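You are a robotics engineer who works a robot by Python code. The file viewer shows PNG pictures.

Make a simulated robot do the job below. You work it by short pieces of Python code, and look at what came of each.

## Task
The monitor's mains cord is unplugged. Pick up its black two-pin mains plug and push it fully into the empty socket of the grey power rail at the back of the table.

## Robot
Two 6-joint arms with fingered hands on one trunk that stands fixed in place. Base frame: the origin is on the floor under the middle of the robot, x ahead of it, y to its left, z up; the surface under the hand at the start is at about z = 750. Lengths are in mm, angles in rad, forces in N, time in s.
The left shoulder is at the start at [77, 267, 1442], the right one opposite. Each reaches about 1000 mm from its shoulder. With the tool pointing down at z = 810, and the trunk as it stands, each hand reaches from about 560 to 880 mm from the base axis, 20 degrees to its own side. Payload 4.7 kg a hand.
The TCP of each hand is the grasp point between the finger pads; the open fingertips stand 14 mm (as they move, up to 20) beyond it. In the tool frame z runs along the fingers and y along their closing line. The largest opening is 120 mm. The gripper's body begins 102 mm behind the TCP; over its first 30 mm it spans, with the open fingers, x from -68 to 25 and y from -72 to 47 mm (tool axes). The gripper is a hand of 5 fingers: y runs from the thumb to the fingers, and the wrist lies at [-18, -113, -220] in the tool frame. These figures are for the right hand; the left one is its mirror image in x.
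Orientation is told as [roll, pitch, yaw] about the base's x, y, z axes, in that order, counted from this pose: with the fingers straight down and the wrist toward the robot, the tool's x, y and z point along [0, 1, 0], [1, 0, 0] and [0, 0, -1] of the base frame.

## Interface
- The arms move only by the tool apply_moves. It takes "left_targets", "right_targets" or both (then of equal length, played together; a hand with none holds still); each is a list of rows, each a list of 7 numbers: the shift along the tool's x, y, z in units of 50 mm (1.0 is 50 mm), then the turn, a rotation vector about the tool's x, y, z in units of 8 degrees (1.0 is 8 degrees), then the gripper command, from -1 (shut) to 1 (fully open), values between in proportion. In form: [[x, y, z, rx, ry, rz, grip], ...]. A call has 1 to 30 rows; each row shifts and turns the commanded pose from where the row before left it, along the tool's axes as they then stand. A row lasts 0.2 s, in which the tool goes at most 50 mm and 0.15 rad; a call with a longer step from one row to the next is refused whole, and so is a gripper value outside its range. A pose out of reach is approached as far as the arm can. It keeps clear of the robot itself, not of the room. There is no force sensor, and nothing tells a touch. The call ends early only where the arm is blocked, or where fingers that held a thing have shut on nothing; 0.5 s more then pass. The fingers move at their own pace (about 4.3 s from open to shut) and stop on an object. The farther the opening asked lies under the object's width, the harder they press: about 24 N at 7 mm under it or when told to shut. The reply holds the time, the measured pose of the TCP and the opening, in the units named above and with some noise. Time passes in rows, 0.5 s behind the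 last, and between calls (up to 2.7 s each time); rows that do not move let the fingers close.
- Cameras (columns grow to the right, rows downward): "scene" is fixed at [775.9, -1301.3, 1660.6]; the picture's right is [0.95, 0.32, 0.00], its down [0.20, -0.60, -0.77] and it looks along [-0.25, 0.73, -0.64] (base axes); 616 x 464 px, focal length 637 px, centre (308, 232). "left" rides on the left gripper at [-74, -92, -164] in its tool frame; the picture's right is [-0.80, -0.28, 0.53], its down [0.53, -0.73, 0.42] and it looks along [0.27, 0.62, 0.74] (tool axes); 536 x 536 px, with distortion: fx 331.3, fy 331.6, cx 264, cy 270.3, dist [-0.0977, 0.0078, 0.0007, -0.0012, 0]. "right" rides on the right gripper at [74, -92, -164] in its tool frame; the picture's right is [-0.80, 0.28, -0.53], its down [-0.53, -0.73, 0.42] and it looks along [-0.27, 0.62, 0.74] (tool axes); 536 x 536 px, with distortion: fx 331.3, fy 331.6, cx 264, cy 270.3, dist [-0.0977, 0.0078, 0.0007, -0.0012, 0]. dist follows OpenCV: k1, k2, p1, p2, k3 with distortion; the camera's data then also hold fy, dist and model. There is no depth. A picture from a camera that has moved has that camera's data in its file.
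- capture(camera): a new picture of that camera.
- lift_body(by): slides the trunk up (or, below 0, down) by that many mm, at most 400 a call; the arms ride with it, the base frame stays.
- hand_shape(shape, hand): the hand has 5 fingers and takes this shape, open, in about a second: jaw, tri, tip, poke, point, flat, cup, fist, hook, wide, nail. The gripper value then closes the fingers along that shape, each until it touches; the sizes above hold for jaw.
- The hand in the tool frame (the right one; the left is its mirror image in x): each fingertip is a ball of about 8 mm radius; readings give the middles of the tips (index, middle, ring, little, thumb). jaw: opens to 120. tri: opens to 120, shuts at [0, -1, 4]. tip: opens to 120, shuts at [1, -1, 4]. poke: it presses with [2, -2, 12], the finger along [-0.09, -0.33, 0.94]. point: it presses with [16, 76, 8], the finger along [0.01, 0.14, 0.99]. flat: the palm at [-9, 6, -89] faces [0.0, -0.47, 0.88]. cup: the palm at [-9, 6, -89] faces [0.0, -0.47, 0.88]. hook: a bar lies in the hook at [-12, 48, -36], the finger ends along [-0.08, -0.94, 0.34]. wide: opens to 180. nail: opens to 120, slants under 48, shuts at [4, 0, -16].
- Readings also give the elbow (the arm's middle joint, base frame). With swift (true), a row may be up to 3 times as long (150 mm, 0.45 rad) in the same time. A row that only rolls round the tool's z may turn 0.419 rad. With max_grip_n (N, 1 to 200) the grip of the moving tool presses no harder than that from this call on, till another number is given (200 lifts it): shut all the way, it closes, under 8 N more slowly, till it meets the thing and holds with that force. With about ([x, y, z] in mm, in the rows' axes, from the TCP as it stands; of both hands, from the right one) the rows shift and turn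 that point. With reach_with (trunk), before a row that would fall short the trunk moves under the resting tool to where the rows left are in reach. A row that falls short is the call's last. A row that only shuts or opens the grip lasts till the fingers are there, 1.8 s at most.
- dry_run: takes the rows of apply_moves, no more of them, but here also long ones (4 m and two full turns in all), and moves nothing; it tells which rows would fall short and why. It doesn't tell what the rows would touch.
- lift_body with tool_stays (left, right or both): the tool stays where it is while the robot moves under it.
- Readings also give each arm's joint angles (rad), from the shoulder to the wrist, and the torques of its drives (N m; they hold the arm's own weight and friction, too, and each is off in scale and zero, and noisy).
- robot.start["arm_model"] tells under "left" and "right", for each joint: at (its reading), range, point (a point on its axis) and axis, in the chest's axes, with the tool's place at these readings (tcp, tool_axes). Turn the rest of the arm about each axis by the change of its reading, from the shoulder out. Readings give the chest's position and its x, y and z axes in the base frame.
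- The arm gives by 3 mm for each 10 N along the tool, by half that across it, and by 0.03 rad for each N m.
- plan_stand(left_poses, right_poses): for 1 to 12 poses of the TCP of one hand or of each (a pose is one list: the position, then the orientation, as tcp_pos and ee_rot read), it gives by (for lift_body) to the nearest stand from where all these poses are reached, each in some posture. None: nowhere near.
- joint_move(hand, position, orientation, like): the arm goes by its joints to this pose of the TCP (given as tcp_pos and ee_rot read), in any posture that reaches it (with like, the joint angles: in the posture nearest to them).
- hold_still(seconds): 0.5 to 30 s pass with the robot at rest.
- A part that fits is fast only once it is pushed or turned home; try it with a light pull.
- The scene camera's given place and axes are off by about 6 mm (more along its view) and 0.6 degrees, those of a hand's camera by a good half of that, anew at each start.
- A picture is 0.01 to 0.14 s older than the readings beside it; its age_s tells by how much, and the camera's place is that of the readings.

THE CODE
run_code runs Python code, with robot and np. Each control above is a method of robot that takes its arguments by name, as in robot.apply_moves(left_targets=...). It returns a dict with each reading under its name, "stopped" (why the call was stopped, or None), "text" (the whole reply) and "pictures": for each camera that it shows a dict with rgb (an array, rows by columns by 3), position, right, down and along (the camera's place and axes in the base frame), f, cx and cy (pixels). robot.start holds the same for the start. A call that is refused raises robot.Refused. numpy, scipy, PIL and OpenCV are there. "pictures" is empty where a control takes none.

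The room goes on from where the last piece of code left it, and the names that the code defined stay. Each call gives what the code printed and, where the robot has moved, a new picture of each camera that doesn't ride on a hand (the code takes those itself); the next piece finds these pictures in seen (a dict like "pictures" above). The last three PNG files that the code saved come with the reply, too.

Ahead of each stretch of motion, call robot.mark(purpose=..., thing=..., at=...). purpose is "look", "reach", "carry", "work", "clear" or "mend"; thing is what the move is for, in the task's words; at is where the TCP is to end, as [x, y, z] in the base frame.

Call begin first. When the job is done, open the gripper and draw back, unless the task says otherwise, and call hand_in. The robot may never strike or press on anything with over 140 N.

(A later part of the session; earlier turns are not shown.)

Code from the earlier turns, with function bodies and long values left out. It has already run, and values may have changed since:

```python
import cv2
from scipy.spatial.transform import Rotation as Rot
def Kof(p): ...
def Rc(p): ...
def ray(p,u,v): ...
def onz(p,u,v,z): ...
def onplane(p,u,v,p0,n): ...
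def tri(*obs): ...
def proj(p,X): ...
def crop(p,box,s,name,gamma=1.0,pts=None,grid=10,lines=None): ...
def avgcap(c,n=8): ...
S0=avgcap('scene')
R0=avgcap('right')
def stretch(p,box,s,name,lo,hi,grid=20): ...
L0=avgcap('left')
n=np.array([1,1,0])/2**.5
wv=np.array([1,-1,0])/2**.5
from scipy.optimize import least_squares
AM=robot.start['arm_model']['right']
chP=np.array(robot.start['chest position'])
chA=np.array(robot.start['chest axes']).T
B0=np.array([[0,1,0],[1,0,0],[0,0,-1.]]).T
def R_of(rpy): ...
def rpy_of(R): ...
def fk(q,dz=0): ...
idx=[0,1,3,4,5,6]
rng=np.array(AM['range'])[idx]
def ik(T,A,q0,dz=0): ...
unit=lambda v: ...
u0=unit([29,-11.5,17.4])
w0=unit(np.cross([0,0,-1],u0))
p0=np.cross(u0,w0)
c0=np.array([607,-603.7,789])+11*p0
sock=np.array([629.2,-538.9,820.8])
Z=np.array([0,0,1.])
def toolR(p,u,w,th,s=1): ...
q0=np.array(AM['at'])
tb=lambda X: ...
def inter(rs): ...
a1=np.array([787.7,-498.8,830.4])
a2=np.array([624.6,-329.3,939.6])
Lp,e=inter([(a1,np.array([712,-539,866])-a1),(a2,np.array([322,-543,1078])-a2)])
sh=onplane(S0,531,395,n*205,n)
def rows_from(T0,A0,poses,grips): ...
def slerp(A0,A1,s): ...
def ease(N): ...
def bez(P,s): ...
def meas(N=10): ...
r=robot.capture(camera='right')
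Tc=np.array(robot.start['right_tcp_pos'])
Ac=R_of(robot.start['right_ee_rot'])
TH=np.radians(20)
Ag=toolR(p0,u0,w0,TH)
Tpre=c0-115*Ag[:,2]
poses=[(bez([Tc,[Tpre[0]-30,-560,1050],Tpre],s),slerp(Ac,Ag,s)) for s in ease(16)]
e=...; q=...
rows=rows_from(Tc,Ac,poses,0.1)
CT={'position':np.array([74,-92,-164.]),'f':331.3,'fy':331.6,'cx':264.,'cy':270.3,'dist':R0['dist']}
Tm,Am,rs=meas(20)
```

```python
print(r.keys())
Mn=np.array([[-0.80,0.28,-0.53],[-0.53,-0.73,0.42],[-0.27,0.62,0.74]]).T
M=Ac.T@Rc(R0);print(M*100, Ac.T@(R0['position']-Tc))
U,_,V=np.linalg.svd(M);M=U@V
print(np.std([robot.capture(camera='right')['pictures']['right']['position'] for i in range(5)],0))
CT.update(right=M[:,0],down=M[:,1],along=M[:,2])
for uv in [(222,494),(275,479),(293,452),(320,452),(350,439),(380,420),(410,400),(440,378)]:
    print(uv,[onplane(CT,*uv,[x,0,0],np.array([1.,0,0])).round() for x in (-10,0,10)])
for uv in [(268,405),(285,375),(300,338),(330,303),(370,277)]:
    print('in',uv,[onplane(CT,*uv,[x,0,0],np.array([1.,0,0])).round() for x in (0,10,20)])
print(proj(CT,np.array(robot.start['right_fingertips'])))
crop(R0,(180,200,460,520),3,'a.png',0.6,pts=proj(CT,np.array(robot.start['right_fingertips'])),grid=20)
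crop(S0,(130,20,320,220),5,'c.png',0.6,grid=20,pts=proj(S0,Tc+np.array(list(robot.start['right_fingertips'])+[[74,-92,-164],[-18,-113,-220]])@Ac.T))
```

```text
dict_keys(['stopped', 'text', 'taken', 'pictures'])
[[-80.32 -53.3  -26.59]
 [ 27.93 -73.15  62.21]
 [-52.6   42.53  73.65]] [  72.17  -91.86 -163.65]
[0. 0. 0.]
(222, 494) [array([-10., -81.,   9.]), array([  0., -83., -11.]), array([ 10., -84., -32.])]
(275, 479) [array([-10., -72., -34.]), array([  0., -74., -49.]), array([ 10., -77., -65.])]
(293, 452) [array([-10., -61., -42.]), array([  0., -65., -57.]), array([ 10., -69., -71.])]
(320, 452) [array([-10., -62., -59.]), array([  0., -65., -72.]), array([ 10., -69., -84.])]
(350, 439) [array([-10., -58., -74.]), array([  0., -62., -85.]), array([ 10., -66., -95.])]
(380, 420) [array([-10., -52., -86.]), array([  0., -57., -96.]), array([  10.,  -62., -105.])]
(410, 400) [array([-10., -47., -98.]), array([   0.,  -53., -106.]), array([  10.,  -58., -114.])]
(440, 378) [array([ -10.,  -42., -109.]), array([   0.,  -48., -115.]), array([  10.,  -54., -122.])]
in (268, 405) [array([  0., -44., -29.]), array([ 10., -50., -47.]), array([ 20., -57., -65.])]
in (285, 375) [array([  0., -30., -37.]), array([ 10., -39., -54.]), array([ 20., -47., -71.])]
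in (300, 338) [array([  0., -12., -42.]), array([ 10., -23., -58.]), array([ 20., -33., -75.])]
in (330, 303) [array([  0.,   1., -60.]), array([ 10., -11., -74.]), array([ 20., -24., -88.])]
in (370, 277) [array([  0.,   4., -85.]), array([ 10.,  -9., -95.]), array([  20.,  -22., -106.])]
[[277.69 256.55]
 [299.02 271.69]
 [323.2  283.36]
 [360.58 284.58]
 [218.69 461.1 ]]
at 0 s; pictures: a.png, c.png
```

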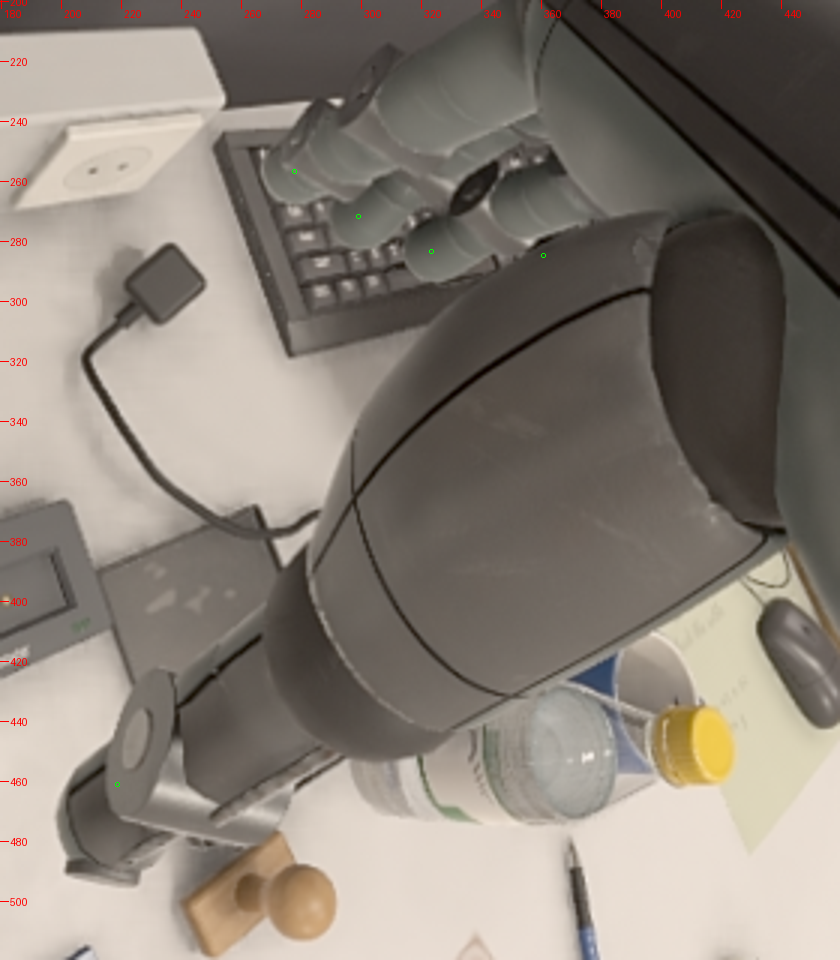

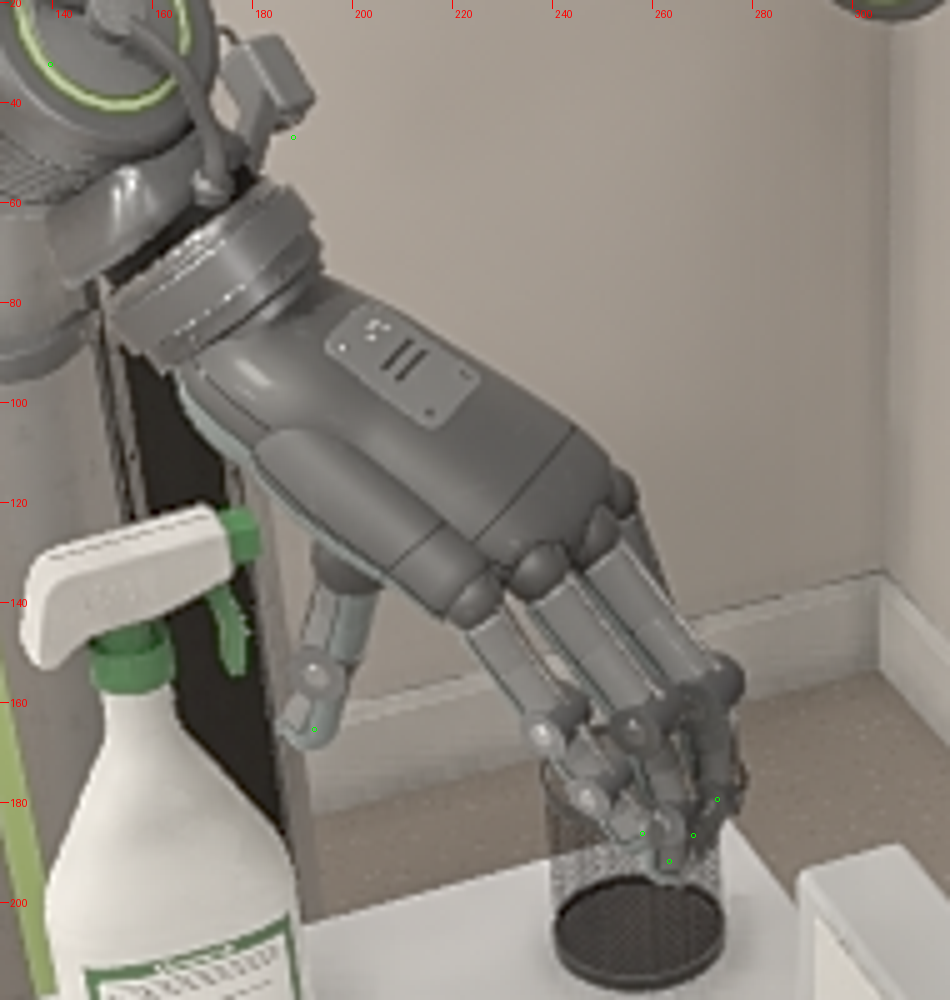

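```python
LOG=[]
def state(r): return np.array(r['right_tcp_pos'],float),R_of(r['right_ee_rot'])
def go(poses,grips,**kw):
    global Tc,Ac,last
    rows=rows_from(Tc,Ac,poses,grips)
    r=robot.apply_moves(right_targets=rows,**kw);last=r
    Tc,Ac=poses[-1]
    T,A=state(r)
    print('stopped',r['stopped'],'t',r['time'],'tcp',T,'err',T-Tc,'rot err mrad',Rot.from_matrix(A@Ac.T).as_rotvec()*1000,'w',r['right_grip_width'])
    print(' q',r['right_joint angles'],'tau',r['right_joint torques'],'chest',r['chest position'])
    LOG.append((Tc.copy(),Ac.copy(),r))
    return r
TH=np.radians(18)
Ag=toolR(p0,u0,w0,TH);Tpre=c0-100*Ag[:,2]
robot.mark(purpose='reach',thing='black two-pin mains plug',at=[float(x) for x in c0-6*Ag[:,2]])
r=robot.hand_shape(shape='tri',hand='right');print(r['text'])
ss=np.r_[ease(8)*.5,.5+ease(8)*.5]
poses=[(bez([Tc,[Tpre[0]-30,-570,1020],Tpre],s),slerp(Ac,Ag,s)) for s in ss]
print([round(np.linalg.norm(x[3:6])*np.radians(8),3) for x in rows_from(Tc,Ac,poses,0)])
ss=np.r_[ease(9)*.5,.5+ease(9)*.5]
poses=[(bez([Tc,[Tpre[0]-30,-570,1020],Tpre],s),slerp(Ac,Ag,s)) for s in ss]
r1=go(poses[:9],0.0)
R1=avgcap('right');S1=avgcap('scene')
if r1['stopped'] is None:
    r2=go(poses[9:],0.0)
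    R2=avgcap('right');S2=avgcap('scene')
    print(r2['right_fingertips'])
    crop(R2,(0,0,536,536),2,'b.png',0.8,grid=50)
crop(R1,(0,0,536,536),2,'a.png',0.8,grid=50)
```

```text
time: 0.9
left_tcp_pos: [600.2, 265.0, 1027.1]
left_ee_rot: [-0.001, 0.003, 0.0]
left_grip_width: 119.5
left_shape: jaw
left_fingertips: [[-7.0, 67.8, 3.8], [12.7, 68.0, 5.8], [33.0, 68.7, 0.3], [51.9, 67.6, -22.4], [0.2, -68.9, 3.1]]
left_joint angles: [0.295, 0.168, 0.0, 2.059, 0.115, -1.695, 0.15]
left_joint torques: [17.63, 3.43, -0.59, 5.54, -0.17, 1.54, 0.02]
left_elbow: [232.5, 331.3, 1047.2]
right_tcp_pos: [390.4, -544.6, 1088.4]
right_ee_rot: [0.001, 0.003, -0.001]
right_grip_width: 118.5
right_shape: tri
right_fingertips: [[10.1, 68.0, 4.1], [-11.0, 68.2, 4.7], [-30.7, -8.9, -61.2], [-42.4, -10.2, -65.4], [0.0, -69.2, 2.0]]
right_joint angles: [-0.665, 1.728, 0.0, 2.258, 0.531, -0.541, 1.203]
right_joint torques: [5.72, 16.59, -0.61, 1.0, -0.62, 0.53, 0.11]
right_elbow: [46.2, -688.6, 1507.0]
trunk travel left (down, up): [-917.0, 23.0]
chest position: [3.5, -2.6, 1440.2]
chest axes: [[1.0, -0.0001, -0.0024], [0.0001, 1.0, 0.0016], [0.0024, -0.0016, 1.0]]
[np.float64(0.061), np.float64(0.122), np.float64(0.153), np.float64(0.153), np.float64(0.153), np.float64(0.153), np.float64(0.122), np.float64(0.061), np.float64(0.061), np.float64(0.122), np.float64(0.153), np.float64(0.153), np.float64(0.153), np.float64(0.153), np.float64(0.122), np.float64(0.061)]
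stopped None t 4.0 tcp [ 526.8 -570.4 1002.6] err [-1.43 -0.01  0.97] rot err mrad [-4.33 -2.93  2.57] w 59.2
 q [0.024, 0.768, 0.0, 1.991, 0.182, -1.566, 1.208] tau [11.05, 18.76, -0.3, 6.16, -1.22, 0.7, -0.01] chest [4.5, -1.6, 1440.8]
stopped None t 6.2 tcp [ 593.3 -598.3  880.7] err [-0.7   0.25  3.19] rot err mrad [ 0.79 -0.73  5.33] w 59.3
 q [0.337, 0.471, 0.0, 1.314, -0.209, -1.705, 1.916] tau [18.64, 14.21, -0.43, 7.52, -1.52, -0.04, 0.0] chest [5.6, -1.4, 1441.6]
[[9.4, 37.9, 5.1], [-11.5, 38.1, 5.1], [-30.1, -8.1, -65.9], [-43.5, -9.0, -74.3], [-0.4, -39.5, 3.7]]
at 6 s; pictures: scene, b.png, a.png
```

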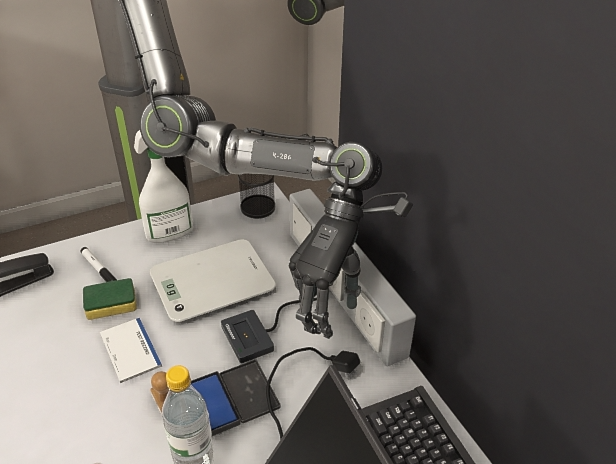

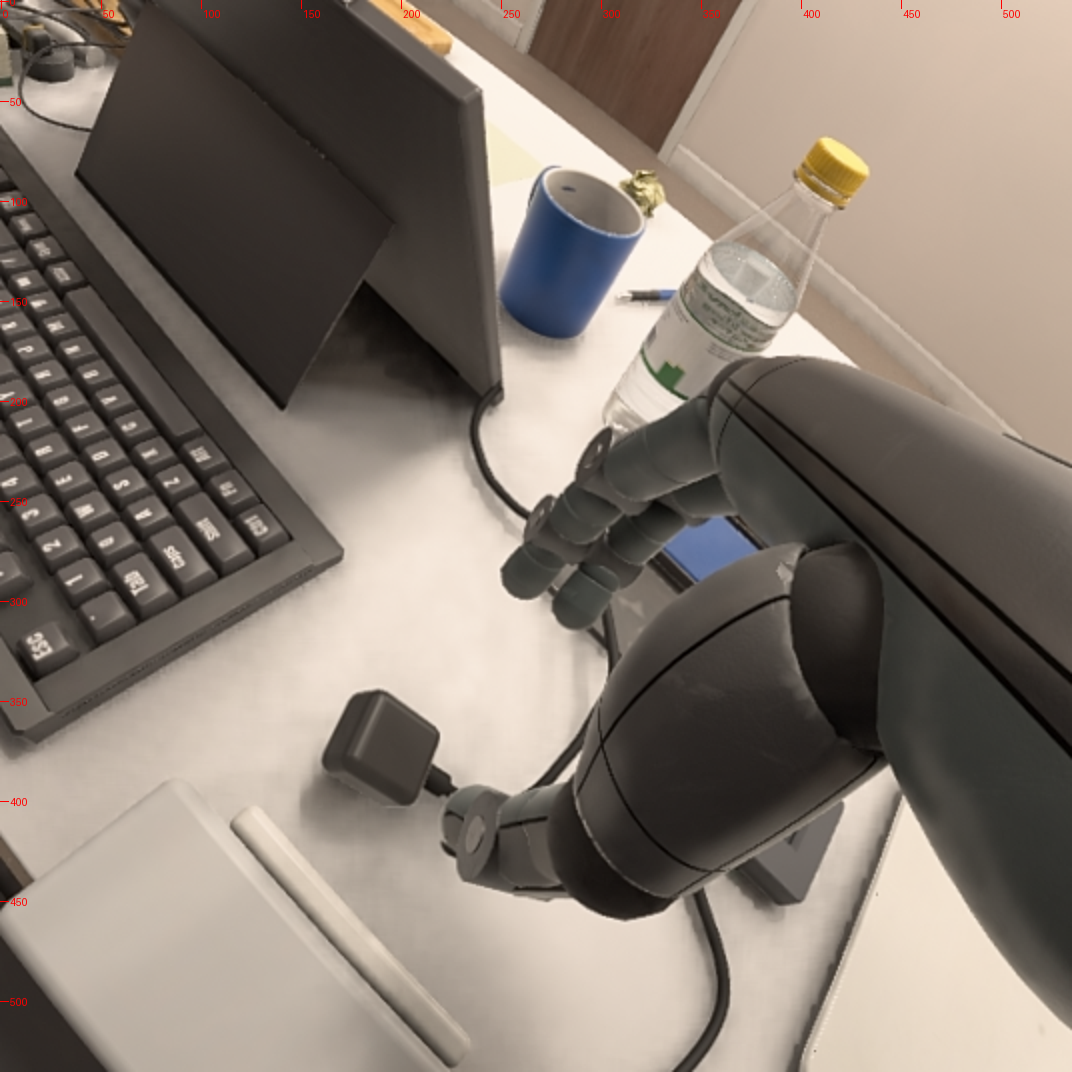

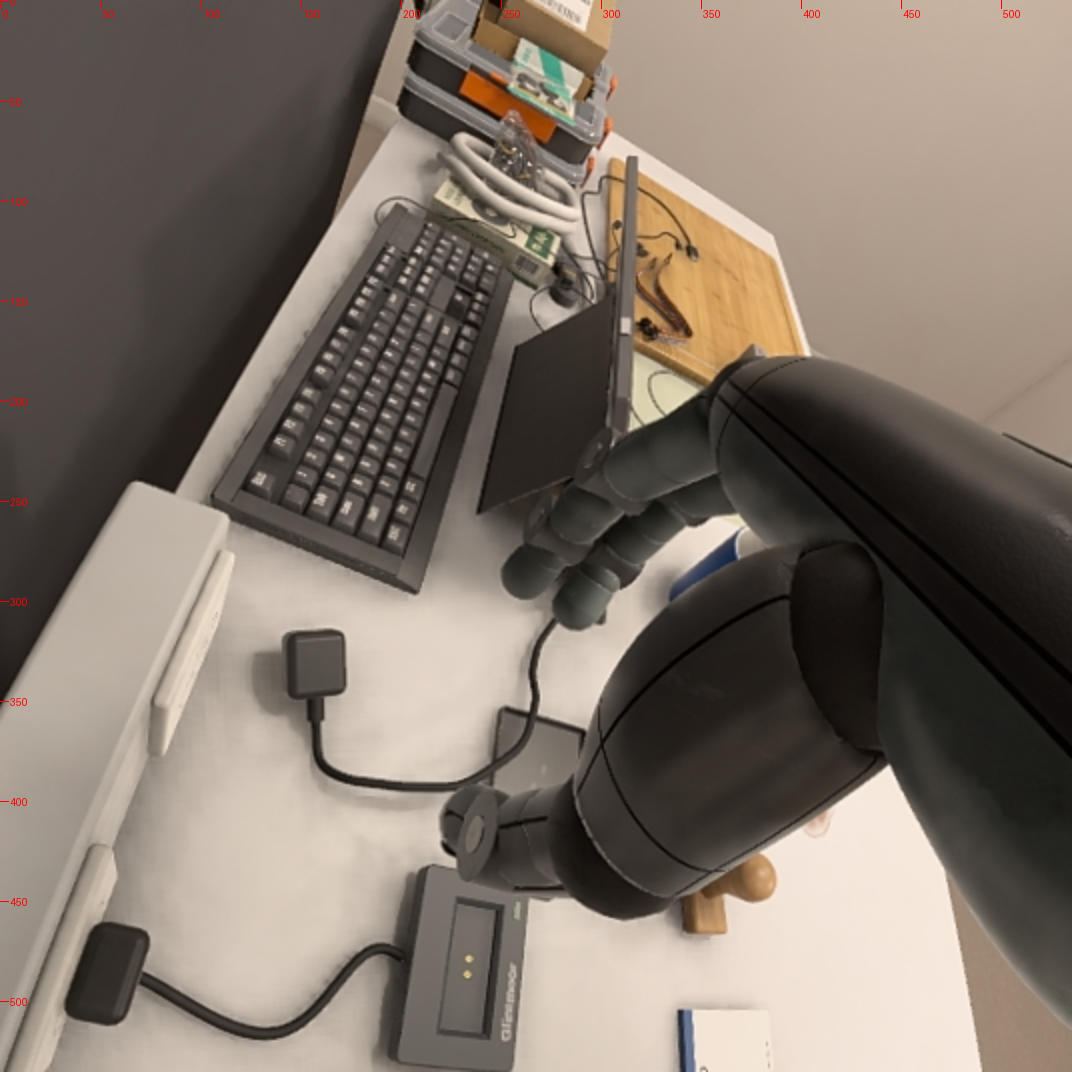

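```python
for r_,p in [(robot.start,R0),(r1,R1),(r2,R2)]:
    T,A=state(r_);print(A.T@(p['position']-T),Rot.from_matrix(M.T@A.T@Rc(p)).as_rotvec()*1000)
crop(R2,(140,260,320,440),6,'a.png',0.6,pts=proj(CT,np.array(r2['right_fingertips'])))
crop(R1,(70,230,230,390),6,'b.png',0.6)
crop(S2,(280,260,420,400),7,'c.png',0.6,pts=proj(S2,state(r2)[0]+np.array(r2['right_fingertips'])@state(r2)[1].T))
```

```text
[  72.17  -91.86 -163.65] [0. 0. 0.]
[  73.46  -91.68 -164.86] [-3.46 -2.25  0.42]
[  73.04  -92.66 -163.35] [-3.92 -1.4   2.63]
at 6 s; pictures: a.png, b.png, c.png
```

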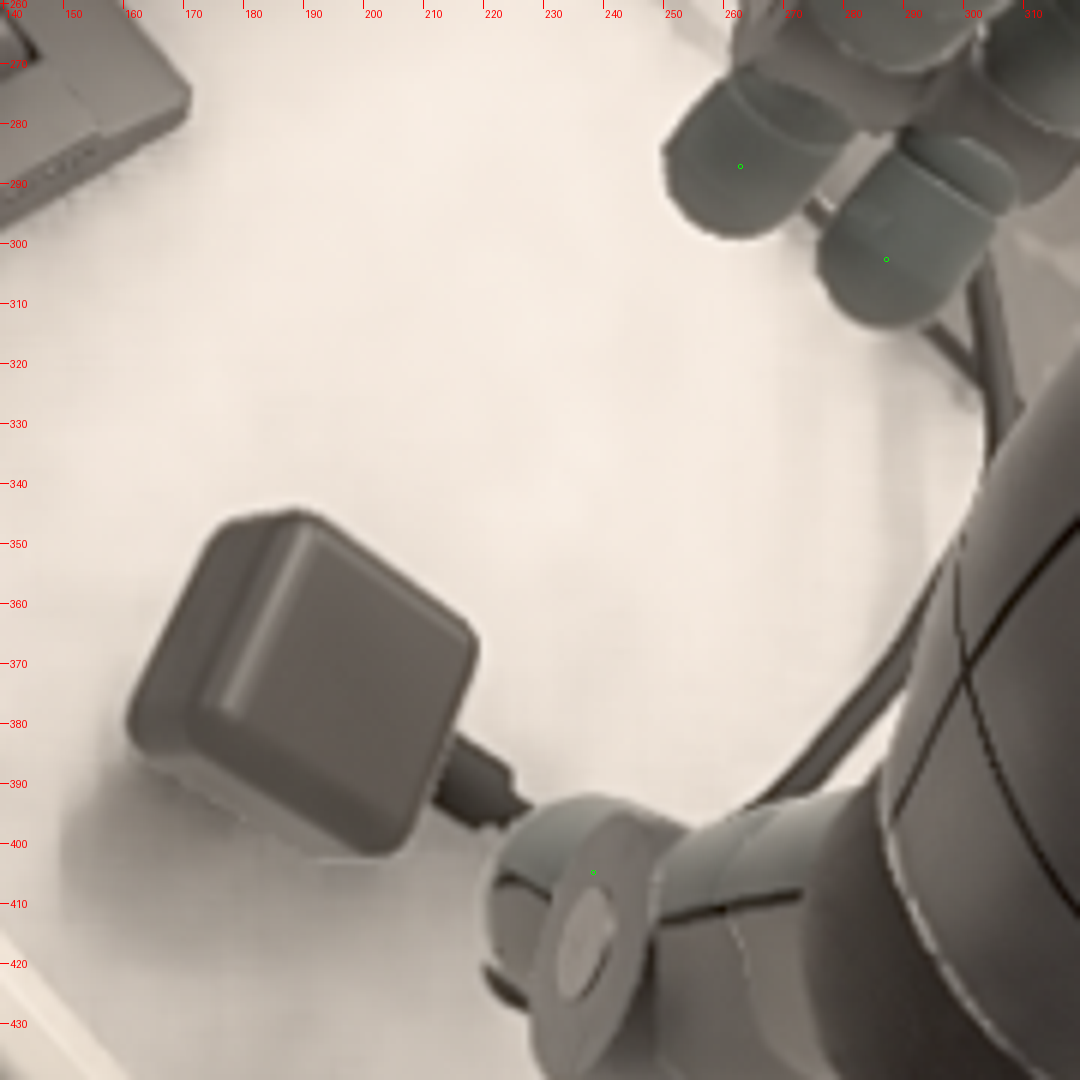

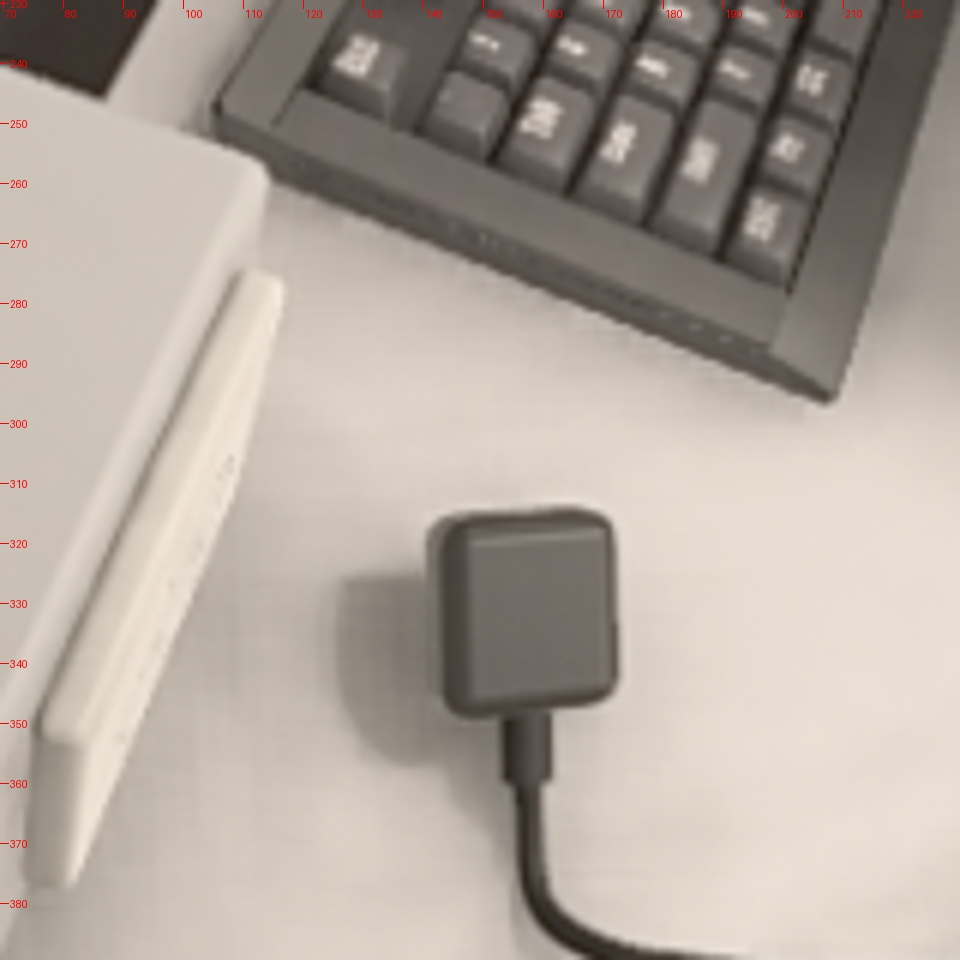

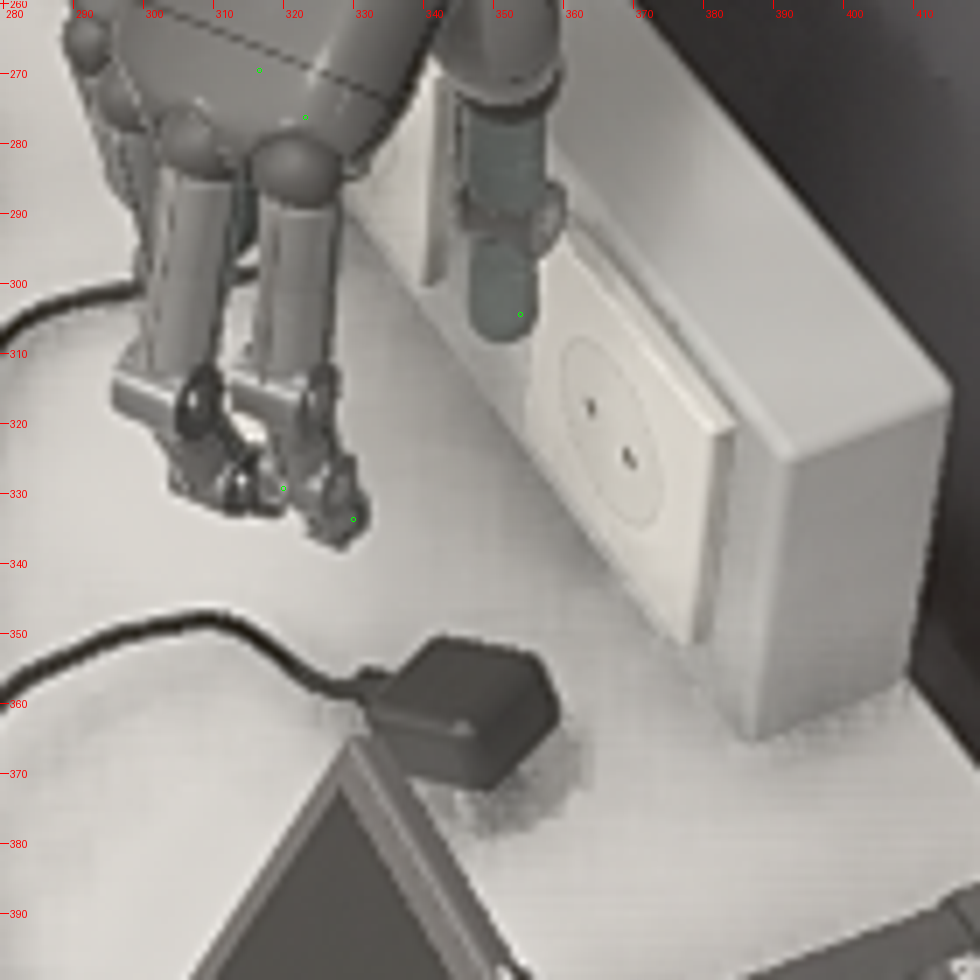

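```python
from scipy import ndimage as ndi
from scipy.spatial import ConvexHull
def rays(p,uv):
    uv=np.array(uv,float).reshape(-1,1,2);d=p.get('dist',None);d=np.zeros(5) if d is None else np.array(d,float)
    xy=cv2.undistortPointsIter(uv,Kof(p),d,None,None,(3,50,1e-8))[:,0]
    r=np.c_[xy,np.ones(len(xy))]@Rc(p).T;return np.array(p['position'],float),r/np.linalg.norm(r,axis=1)[:,None]
SG=np.array([[a,b,c] for a in(-1,1) for b in(-1,1) for c in(-1,1)],float)
k_=np.arange(300)+.5;ph=np.arccos(1-2*k_/300);t_=np.pi*(1+5**.5)*k_
def sil(p,c,R,h,r):
    C=c+(SG*(h-r))@R.T;v=unit(c-p['position']);e1=unit(np.cross(v,[.3,.2,1]));e2=np.cross(v,e1)
    a=np.linspace(0,2*np.pi,48,endpoint=False)
    pts=(C[:,None]+r*(np.cos(a)[:,None]*e1+np.sin(a)[:,None]*e2)[None]).reshape(-1,3)
    uv=proj(p,pts);H=ConvexHull(uv);return uv[H.vertices],H.equations
def sdist(eq,uv): return (np.asarray(uv)@eq[:,:2].T+eq[:,2]).max(1)
def gray(p): return p['rgb'].mean(2)
def edges_along(p,poly,closed=False,step=1.5,rad=2.5,sign=1):
    g=gray(p);poly=np.array(poly,float);cen=poly.mean(0);out=[]
    segs=list(zip(poly[:-1],poly[1:]))+([(poly[-1],poly[0])] if closed else [])
    for a,b in segs:
        L=np.linalg.norm(b-a);d=(b-a)/L;nn=np.array([d[1],-d[0]])
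        for s in np.arange(step/2,L,step):
            x=a+d*s;t=np.arange(-rad,rad+.01,.1);X=x+t[:,None]*nn
            v=ndi.map_coordinates(g,[X[:,1],X[:,0]],order=3);dv=np.gradient(ndi.gaussian_filter1d(v,3,mode='nearest'))*sign
            i=dv.argmax()
            if 2<i<len(t)-3: out.append(X[i])
    return np.array(out)
# clockwise outlines (image coords), normal points outward
E={'R2':edges_along(R2,[(163,384),(160.3,379),(173.5,349.5),(178,345.5),(189,344.3),(192,345.3),(217,363),(219.3,368),(215.7,380)]),
   'R1':edges_along(R1,[(145,314.8),(166,313.7),(171,316.5),(172.6,342),(170,346.5),(162.5,347.6)]),
   'R0':edges_along(R0,[(223,298.5),(220.8,294),(234,281),(238,280.7),(248,292.5),(247.5,296),(234.5,307.3),(231,307.3),(227.5,303.5)]),
   'S0':edges_along(S0,[(336.5,355),(341.5,350.3),(355.5,352.5),(359.5,360.5),(359,363),(349.5,372),(339,370.5)])}
E['R2']=np.r_[E['R2'],edges_along(R2,[(210.5,394.5),(207.5,400),(203,402.2),(199,402)]),[[176,393.2],[188,400.5],[194,402.6]]]
E['R1']=np.r_[E['R1'],[[140.6,320],[141,330]],edges_along(R1,[(152,348.8),(147,349)])]
crop(R2,(0,180,200,380),5,'a.png',0.7)
crop(R1,(90,190,230,310),7,'b.png',0.7)
crop(S0,(350,375,480,464),8,'c.png',0.7)
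V_={'R2':R2,'R1':R1,'R0':R0,'S0':S0}
Rp0=np.stack([u0,w0,p0],1)
def f(x):
    c=x[:3];R=Rot.from_rotvec(x[3:6]).as_matrix()@Rp0;h=x[6:9];r=x[9];res=[]
    for i,k in enumerate(V_):
        off=x[10+2*i:12+2*i]
        res+=list(sdist(sil(V_[k],c,R,h,r)[1],E[k]+off)/.3)+list(off/(3 if k=='S0' else 1.5))
    return np.array(res)
s=least_squares(f,np.r_[c0,0,0,0,18,16,11,3.5,np.zeros(8)],loss='soft_l1',x_scale=np.r_[1,1,1,.03,.03,.03,np.ones(12)])
x=s.x;print(x,np.std(s.fun));Rp=Rot.from_rotvec(x[3:6]).as_matrix()@Rp0;print(Rp.T*100)
cP=x[:3].copy();hP=x[6:9].copy();rP=x[9]
```

```text
[ 617.87 -600.63  785.94   -0.02    0.      0.01   19.53   17.55   11.82
    5.94    1.29    0.22   -1.34   -2.59    0.01   -4.81    5.39   -3.61] 0.5332287245068458
[[ 81.47 -30.7   49.2 ]
 [-36.19 -93.21   1.75]
 [ 45.32 -19.23 -87.04]]
at 6 s; pictures: a.png, b.png, c.png
```

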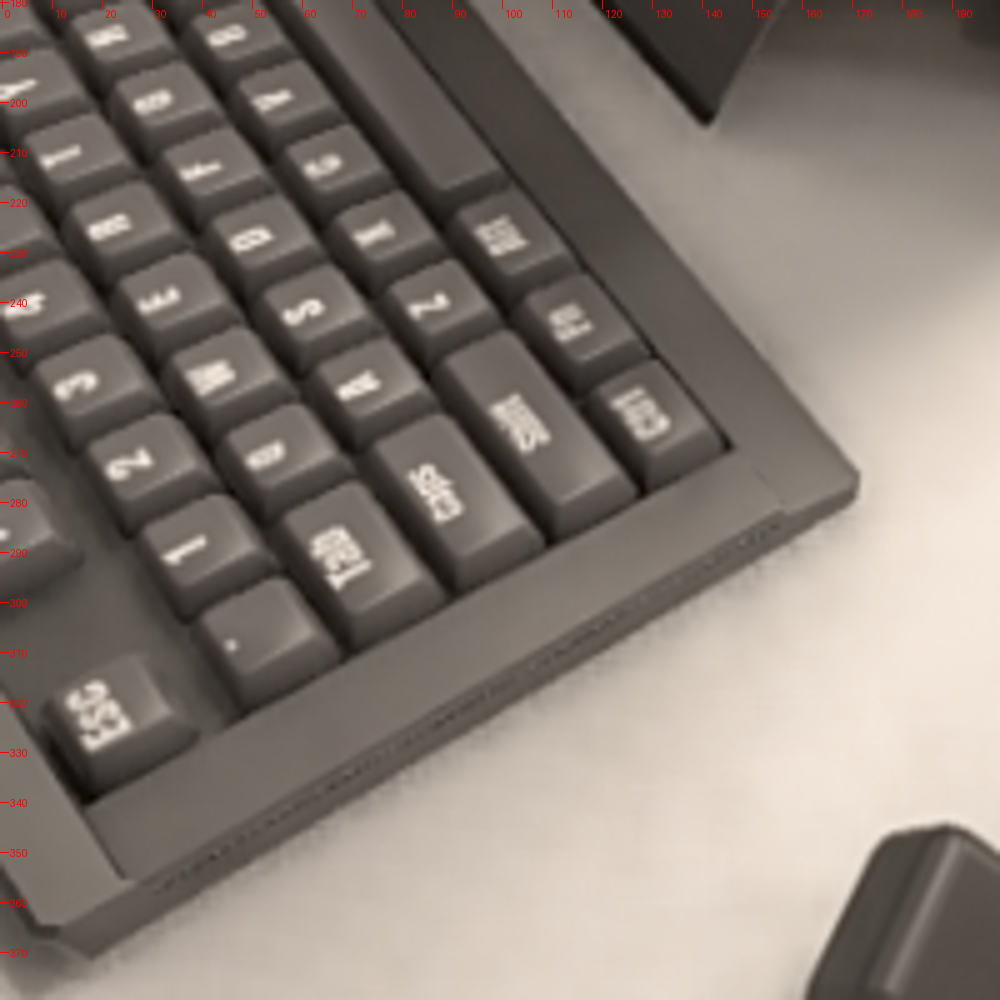

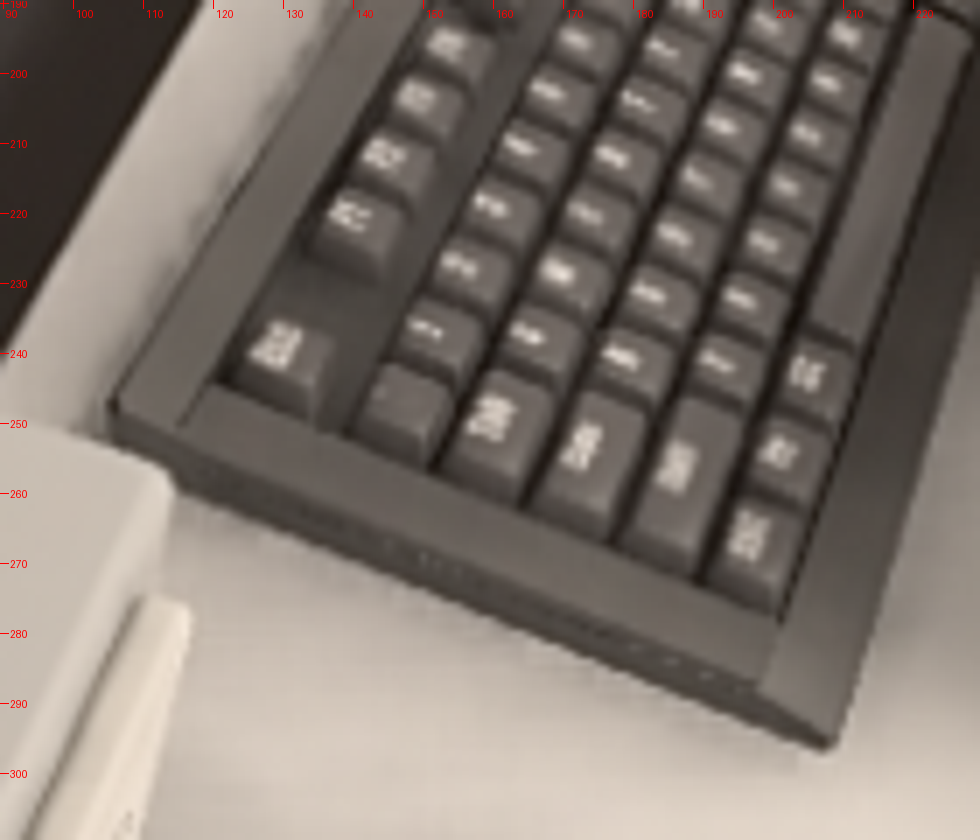

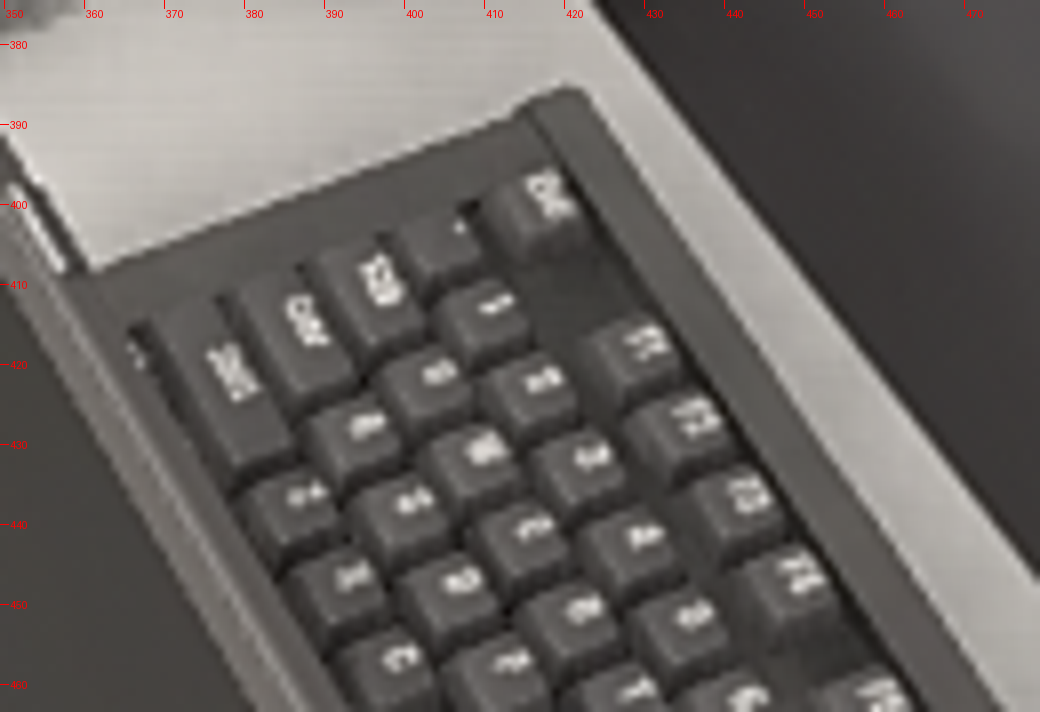

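```python
def blob(p,u,v,rad=4,sign=1):
    g=gray(p)*sign
    for it in range(4):
        yy,xx=np.mgrid[int(v-rad-1):int(v+rad+2),int(u-rad-1):int(u+rad+2)]
        m=(xx-u)**2+(yy-v)**2<=rad**2;a=g[yy,xx];lo=np.percentile(a[m],30);hi=a[m].max()
        w=np.clip(a-(lo+.3*(hi-lo)),0,None)*m;u=(w*xx).sum()/w.sum();v=(w*yy).sum()/w.sum()
    return (u,v)
V_={'R2':R2,'R1':R1,'R0':R0,'S0':S0}
F={}
def add(name,sign=1,**kw):
    for k,a in kw.items(): F.setdefault(name,{})[k]=blob(V_[k],*a,sign=sign)+(.4,) if len(a)==3 else a+(1.,)
add('esc',R2=(19,322.5,9),R1=(129,238.7,5),S0=(418,398.7,4))
add('tab',R2=(67.5,291,8),R1=(159.7,249,5),S0=(397,409.5,4),R0=(277.7,269.8,3.5))
add('caps',R2=(86.5,278,8),R1=(172.6,253.3,5),S0=(387.7,414.5,4),R0=(281.5,278.4,3.5))
add('shift',R2=(103.7,264.5,8),R1=(186,256.3,5),S0=(378.4,421,4.5),R0=(286.7,287.5,3.5))
add('ctrl',R2=(127.7,262,7),R1=(196.3,266,5),R0=(287,296.5,3.5))
add('W',R2=(41.7,254.7,6),R1=(169.2,228.4,4),S0=(410,430.6,3.5))
add('R',R2=(21,224.5,6),R1=(176.9,212,4),S0=(422.5,450.6,3.5))
add('C',R2=(63.7,212.3,6),R1=(198.5,224,4),S0=(399.5,456.6,3.5))
add('d1',R0=(176.5,401.6,2.5),R1=(233.3,486.8,3.5),S0=(244.2,333.7,1.5))
add('d2',R0=(181.7,400,2.5),R1=(234,479.2,3.5),S0=(246,336,1.5))
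add('hL',sign=-1,R0=(210.3,256.3,3),S0=(363.9,317.6,2.5))
add('hR',sign=-1,R0=(220.2,254.9,3),S0=(369.3,324.8,2.5))
add('T',sign=-1,R0=(118,508,11),S0=(179,307,6))
add('cap',R0=(415.5,448.5),S0=(177.5,373),R2=(419.5,78.5))
add('stand',R1=(238.3,256.5),R2=(141,204.8))
print(F)
crop(R0,(385,420,445,480),10,'a.png',0.9,pts=[F['cap']['R0'][:2]])
crop(R2,(385,55,445,115),10,'b.png',0.9,pts=[F['cap']['R2'][:2]])
# nominal camera-in-tool
HV={'R0':robot.start,'R1':r1,'R2':r2}
pc=np.mean([state(HV[k])[1].T@(V_[k]['position']-state(HV[k])[0]) for k in HV]+[np.array([74,-92,-164.])]*3,0)
M=Rot.from_matrix([state(HV[k])[1].T@Rc(V_[k]) for k in HV]).mean().as_matrix()
def setcam(p,pos,R):
    q=dict(p);q.update(position=pos,right=R[:,0],down=R[:,1],along=R[:,2]);return q
def orth(R): U,_,V=np.linalg.svd(R);return U@V
def toolof(p): A=orth(Rc(p))@M.T;return p['position']-A@pc,A
rv=lambda v:Rot.from_rotvec(v).as_matrix()
tipsH=[(r2['right_fingertips'][0],(262.5,287.0)),(r2['right_fingertips'][1],(287.2,302.2))]
tipsS=[('R2',r2['right_fingertips'][4],(351.3,303.7)),('R0',robot.start['right_fingertips'][4],(191.3,164.6))]
def BA(verbose=True):
    names=list(F);hv=list(HV);X0=np.array([tri(*[(V_[k],*o[:2]) for k,o in F[nm].items()])[0] for nm in names])
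    nb=22+6*len(hv)
    def cams(x):
        C={'S0':setcam(S0,S0['position']+x[:3],rv(x[3:6]/1e3)@orth(Rc(S0)))};pm=pc+x[6:9];Mm=rv(x[9:12]/1e3)@M;TT={}
        for i,k in enumerate(hv):
            T,A=toolof(V_[k]);d=x[22+6*i:28+6*i];T=T+d[:3];A=rv(d[3:]/1e3)@A;TT[k]=(T,A)
            C[k]=setcam(V_[k],T+A@pm,A@Mm)
        C['T']=setcam(R0,pm,Mm);return C,TT
    def f(x):
        C,TT=cams(x);res=[x[:3]/7,x[3:6]/10,x[6:9]/3,x[9:12]/6]
        for i in range(len(hv)): res+=[x[22+6*i:25+6*i]/1.,x[25+6*i:28+6*i]/3]
        X=X0+x[nb:].reshape(-1,3)
        for nm,Xi in zip(names,X):
            for k,o in F[nm].items(): res.append((proj(C[k],Xi)[0]-o[:2])/o[2])
        for t,uv in tipsH: res.append((proj(C['T'],t)[0]-uv)/1.)
        for k,t,uv in tipsS: res.append((proj(C['S0'],TT[k][0]+TT[k][1]@t)[0]-uv)/.7)
        for k in E: res.append(sdist(sil(C[k],cP+x[12:15],rv(x[15:18]/1e3)@Rp,hP+x[18:21],rP+x[21])[1],E[k])/.8)
        return np.concatenate(res)
    s=least_squares(f,np.zeros(nb+3*len(names)),loss='soft_l1',diff_step=None,max_nfev=30);x=s.x
    C,TT=cams(x);X=dict(zip(names,X0+x[nb:].reshape(-1,3)))
    if verbose:
        print('scene',x[:6],'mount',x[6:12]);print(x[22:nb].reshape(-1,6));print('cost',s.cost)
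        for nm in names: print(nm,X[nm],{k:(proj(C[k],X[nm])[0]-o[:2]).round(1).tolist() for k,o in F[nm].items()})
    return C,TT,X,(cP+x[12:15],rv(x[15:18]/1e3)@Rp,hP+x[18:21],rP+x[21])
C,TT,XF,PL=BA();print(PL[0],PL[1].T*100,PL[2],PL[3]);print(TT['R2'][0],Tc)
print('plug in tool',TT['R2'][1].T@(PL[0]-TT['R2'][0]),(TT['R2'][1].T@PL[1]).T*100)
```

```text
{'esc': {'R2': (np.float64(19.37938787026504), np.float64(322.49412860636136), 0.4), 'R1': (np.float64(129.35295493831376), np.float64(239.19019165322013), 0.4), 'S0': (np.float64(418.12943165292364), np.float64(398.78898333862384), 0.4)}, 'tab': {'R2': (np.float64(67.32148879901997), np.float64(290.4180385750195), 0.4), 'R1': (np.float64(159.9285392595254), np.float64(249.02658959537575), 0.4), 'S0': (np.float64(397.24229645019216), np.float64(409.9449403225296), 0.4), 'R0': (np.float64(277.7999091761883), np.float64(269.94299535163293), 0.4)}, 'caps': {'R2': (np.float64(86.63701916236504), np.float64(277.83253105987745), 0.4), 'R1': (np.float64(172.90810355657723), np.float64(253.1343785952455), 0.4), 'S0': (np.float64(387.9156777426704), np.float64(414.9832741808111), 0.4), 'R0': (np.float64(281.675522711752), np.float64(278.5422827607122), 0.4)}, 'shift': {'R2': (np.float64(103.67138733702532), np.float64(264.2475288553856), 0.4), 'R1': (np.float64(186.2323114695586), np.float64(256.21567298436383), 0.4), 'S0': (np.float64(378.54641658023803), np.float64(421.04762072178175), 0.4), 'R0': (np.float64(286.95488078107064), np.float64(287.04611195103735), 0.4)}, 'ctrl': {'R2': (np.float64(128.1146687806536), np.float64(262.6802446380554), 0.4), 'R1': (np.float64(196.46654647272842), np.float64(266.3765792750921), 0.4), 'R0': (np.float64(286.621309186481), np.float64(296.68493080366306), 0.4)}, 'W': {'R2': (np.float64(42.00160592341652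), np.float64(254.82287994192515), 0.4), 'R1': (np.float64(169.39748391229196), np.float64(228.41621112640232), 0.4), 'S0': (np.float64(410.20416078223053), np.float64(430.6731017564772), 0.4)}, 'R': {'R2': (np.float64(21.177139977934686), np.float64(224.937599628289), 0.4), 'R1': (np.float64(177.09656753975392), np.float64(211.8759098694985), 0.4), 'S0': (np.float64(422.7275821248891), np.float64(450.5244155075466), 0.4)}, 'C': {'R2': (np.float64(64.18272499807401), np.float64(212.78909685912103), 0.4), 'R1': (np.float64(198.6519830057122), np.float64(224.10372410708837), 0.4), 'S0': (np.float64(399.7582526013635), np.float64(456.55211697165413), 0.4)}, 'd1': {'R0': (np.float64(176.42541708034028), np.float64(401.55980260468374), 0.4), 'R1': (np.float64(233.17518252438526), np.float64(486.8682339427214), 0.4), 'S0': (np.float64(244.08230525926638), np.float64(333.9806799665904), 0.4)}, 'd2': {'R0': (np.float64(181.61928974055553), np.float64(399.6631904416536), 0.4), 'R1': (np.float64(233.96466323220758), np.float64(478.9737645487503), 0.4), 'S0': (np.float64(246.05939578588556), np.float64(336.0), 0.4)}, 'hL': {'R0': (np.float64(210.49212080108515), np.float64(256.52104444267127), 0.4), 'S0': (np.float64(364.0), np.float64(317.7677544218053), 0.4)}, 'hR': {'R0': (np.float64(220.30327668632447), np.float64(255.1957055286085), 0.4), 'S0': (np.float64(369.33948848052665), np.float64(324.94612589138785), 0.4)}, 'T': {'R0': (np.float64(117.08541873563709), np.float64(507.89863801235293), 0.4), 'S0': (np.float64(178.81840346263726), np.float64(307.5042806998064), 0.4)}, 'cap': {'R0': (415.5, 448.5, 1.0), 'S0': (177.5, 373, 1.0), 'R2': (419.5, 78.5, 1.0)}, 'stand': {'R1': (238.3, 256.5, 1.0), 'R2': (141, 204.8, 1.0)}}
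scene [ 1.37 -3.17  2.35  2.09 -8.44  3.35] mount [-1.73  4.41  4.57  0.13 -0.37 -0.73]
[[ 0.16  0.44  0.05  0.46 -0.98  0.12]
 [-0.02 -0.03 -0.35  0.58  1.73 -0.22]
 [-0.18 -0.33  0.25 -0.57 -0.29  0.52]]
cost 10.696221106866938
esc [ 751.13 -637.59  774.56] {'R2': [-0.0, -0.0], 'R1': [-0.0, 0.1], 'S0': [-0.0, -0.0]}
tab [ 723.06 -670.16  774.28] {'R2': [-0.0, 0.0], 'R1': [-0.1, 0.0], 'S0': [-0.0, -0.0], 'R0': [0.1, 0.2]}
caps [ 710.64 -684.54  774.08] {'R2': [-0.1, 0.1], 'R1': [-0.0, 0.1], 'S0': [-0.1, -0.0], 'R0': [0.3, 0.0]}
shift [ 699.32 -700.62  774.22] {'R2': [-0.0, 0.0], 'R1': [0.0, 0.1], 'S0': [0.1, -0.0], 'R0': [0.1, 0.0]}
ctrl [ 678.76 -705.99  774.19] {'R2': [-0.0, -0.0], 'R1': [0.0, 0.1], 'R0': [0.1, -0.1]}
W [ 751.23 -701.41  774.4 ] {'R2': [-0.0, -0.0], 'R1': [0.0, 0.1], 'S0': [0.1, -0.0]}
R [ 776.81 -729.6   774.37] {'R2': [0.0, 0.1], 'R1': [0.0, -0.1], 'S0': [0.1, -0.0]}
C [ 745.31 -751.43  774.44] {'R2': [-0.0, 0.0], 'R1': [0.1, 0.0], 'S0': [-0.0, -0.0]}
d1 [ 418.09 -593.9   763.93] {'R0': [-0.1, 0.4], 'R1': [-0.0, -0.1], 'S0': [0.2, -0.2]}
d2 [ 424.   -599.05  765.26] {'R0': [-0.1, -0.2], 'R1': [0.2, 0.1], 'S0': [0.0, 0.2]}
hL [ 626.84 -532.41  819.22] {'R0': [-0.0, -0.1], 'S0': [-0.1, 0.0]}
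hR [ 640.18 -545.66  819.04] {'R0': [-0.0, -0.1], 'S0': [-0.0, 0.0]}
T [ 275.3  -578.74  769.46] {'R0': [-0.0, -0.1], 'S0': [-0.2, -0.0]}
cap [ 439.83 -847.08  964.13] {'R0': [0.2, -1.7], 'S0': [-0.7, 0.4], 'R2': [0.4, 0.3]}
stand [ 678.33 -798.62  753.  ] {'R1': [-0.1, 0.1], 'R2': [0.0, -0.1]}
[ 615.96 -605.65  778.94] [[ 81.22 -30.69  49.61]
 [-36.   -93.29   1.23]
 [ 45.9  -18.85 -86.82]] [19.52 17.54 11.79] 5.556360196832879
[ 593.17 -597.68  880.12] [ 594.   -598.55  877.51]
plug in tool [  3.93  -0.71 103.94] [[ 94.83  -1.13 -31.73]
 [  0.77  99.99  -1.28]
 [ 31.74   0.97  94.82]]
at 6 s; pictures: a.png, b.png
```

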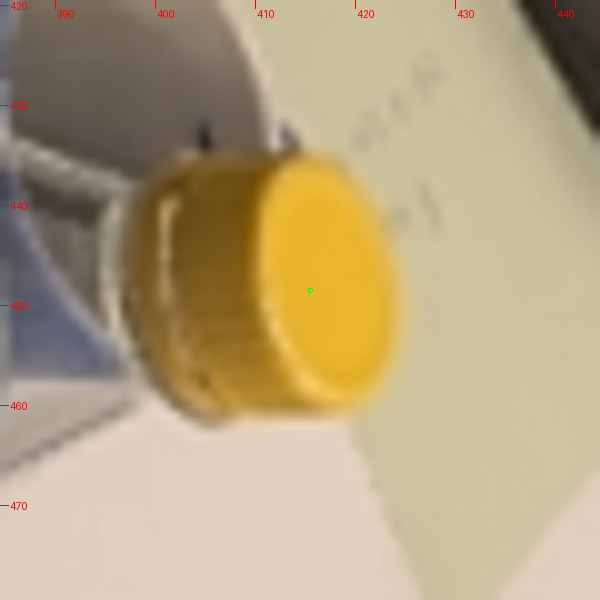

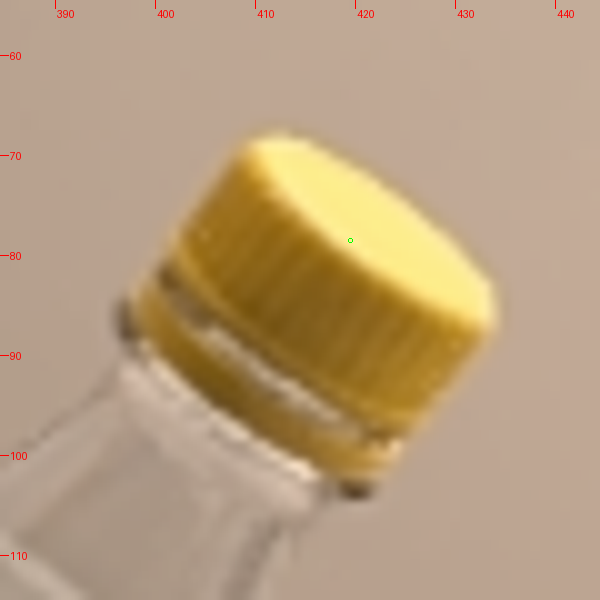

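```python
F['cap']['R0']=(417.3,448,1.);F['cap']['R2']=(421.5,77.3,1.)
C,TT,XF,PL=BA(False);print(PL)
cP,Rp,hP,rP=PL
Ag=toolR(Rp[:,2],Rp[:,0],Rp[:,1],TH)
Tg=cP-1.0*Rp[:,2]-Ag@np.array([-0.8,-0.7,5.0])
bias=np.array([-0.6,0.5,2.0])
robot.mark(purpose='reach',thing='black two-pin mains plug',at=Tg.tolist())
def line(T1,A1,N): return [(Tc+(T1-Tc)*s,slerp(Ac,A1,s)) for s in ease(N)]
r3=go(line(Tg-bias,Ag,7),-0.1)
R3=avgcap('right');S3=avgcap('scene')
PM=C['T']['position'].copy();MM=Rc(C['T']).copy()
def truecam(p):
    T,A=toolof(p);return setcam(p,T+A@PM,A@MM)
def outl(p,c,R):
    v=sil(p,c,R,hP,rP)[0];return list(zip(v,np.roll(v,1,0)))
T,A=toolof(R3);print('tool',T,'target',Tg)
print('tips in plug frame',(T+np.array(r3['right_fingertips'])@A.T-cP)@Rp)
crop(R3,(170,240,350,420),6,'a.png',0.6,lines=outl(truecam(R3),cP,Rp))
crop(S3,(280,260,420,400),7,'c.png',0.6)
```

```text
(array([ 615.91, -605.7 ,  778.75]), array([[ 0.81, -0.36,  0.46],
       [-0.31, -0.93, -0.19],
       [ 0.5 ,  0.01, -0.87]]), array([19.51, 17.53, 11.8 ]), np.float64(5.5514882417546225))
stopped None t 8.1 tcp [ 613.2 -606.9  783.5] err [-2.4  -0.38  0.81] rot err mrad [ 3.56 -2.29  2.69] w 54.6
 q [0.433, 0.405, 0.0, 0.878, -0.293, -1.367, 2.018] tau [19.84, 14.81, -0.09, 7.71, -1.54, -0.01, -0.02] chest [5.5, -1.4, 1441.6]
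tool [ 615.59 -607.36  786.1 ] target [ 615.   -606.02  784.69]
tips in plug frame [[ 12.31  36.21   1.57]
 [ -7.77  37.66  -4.25]
 [ -3.45  -6.01 -77.51]
 [-14.78  -6.84 -90.3 ]
 [  3.28 -33.85  -3.93]]
at 8 s; pictures: scene, a.png, c.png
```

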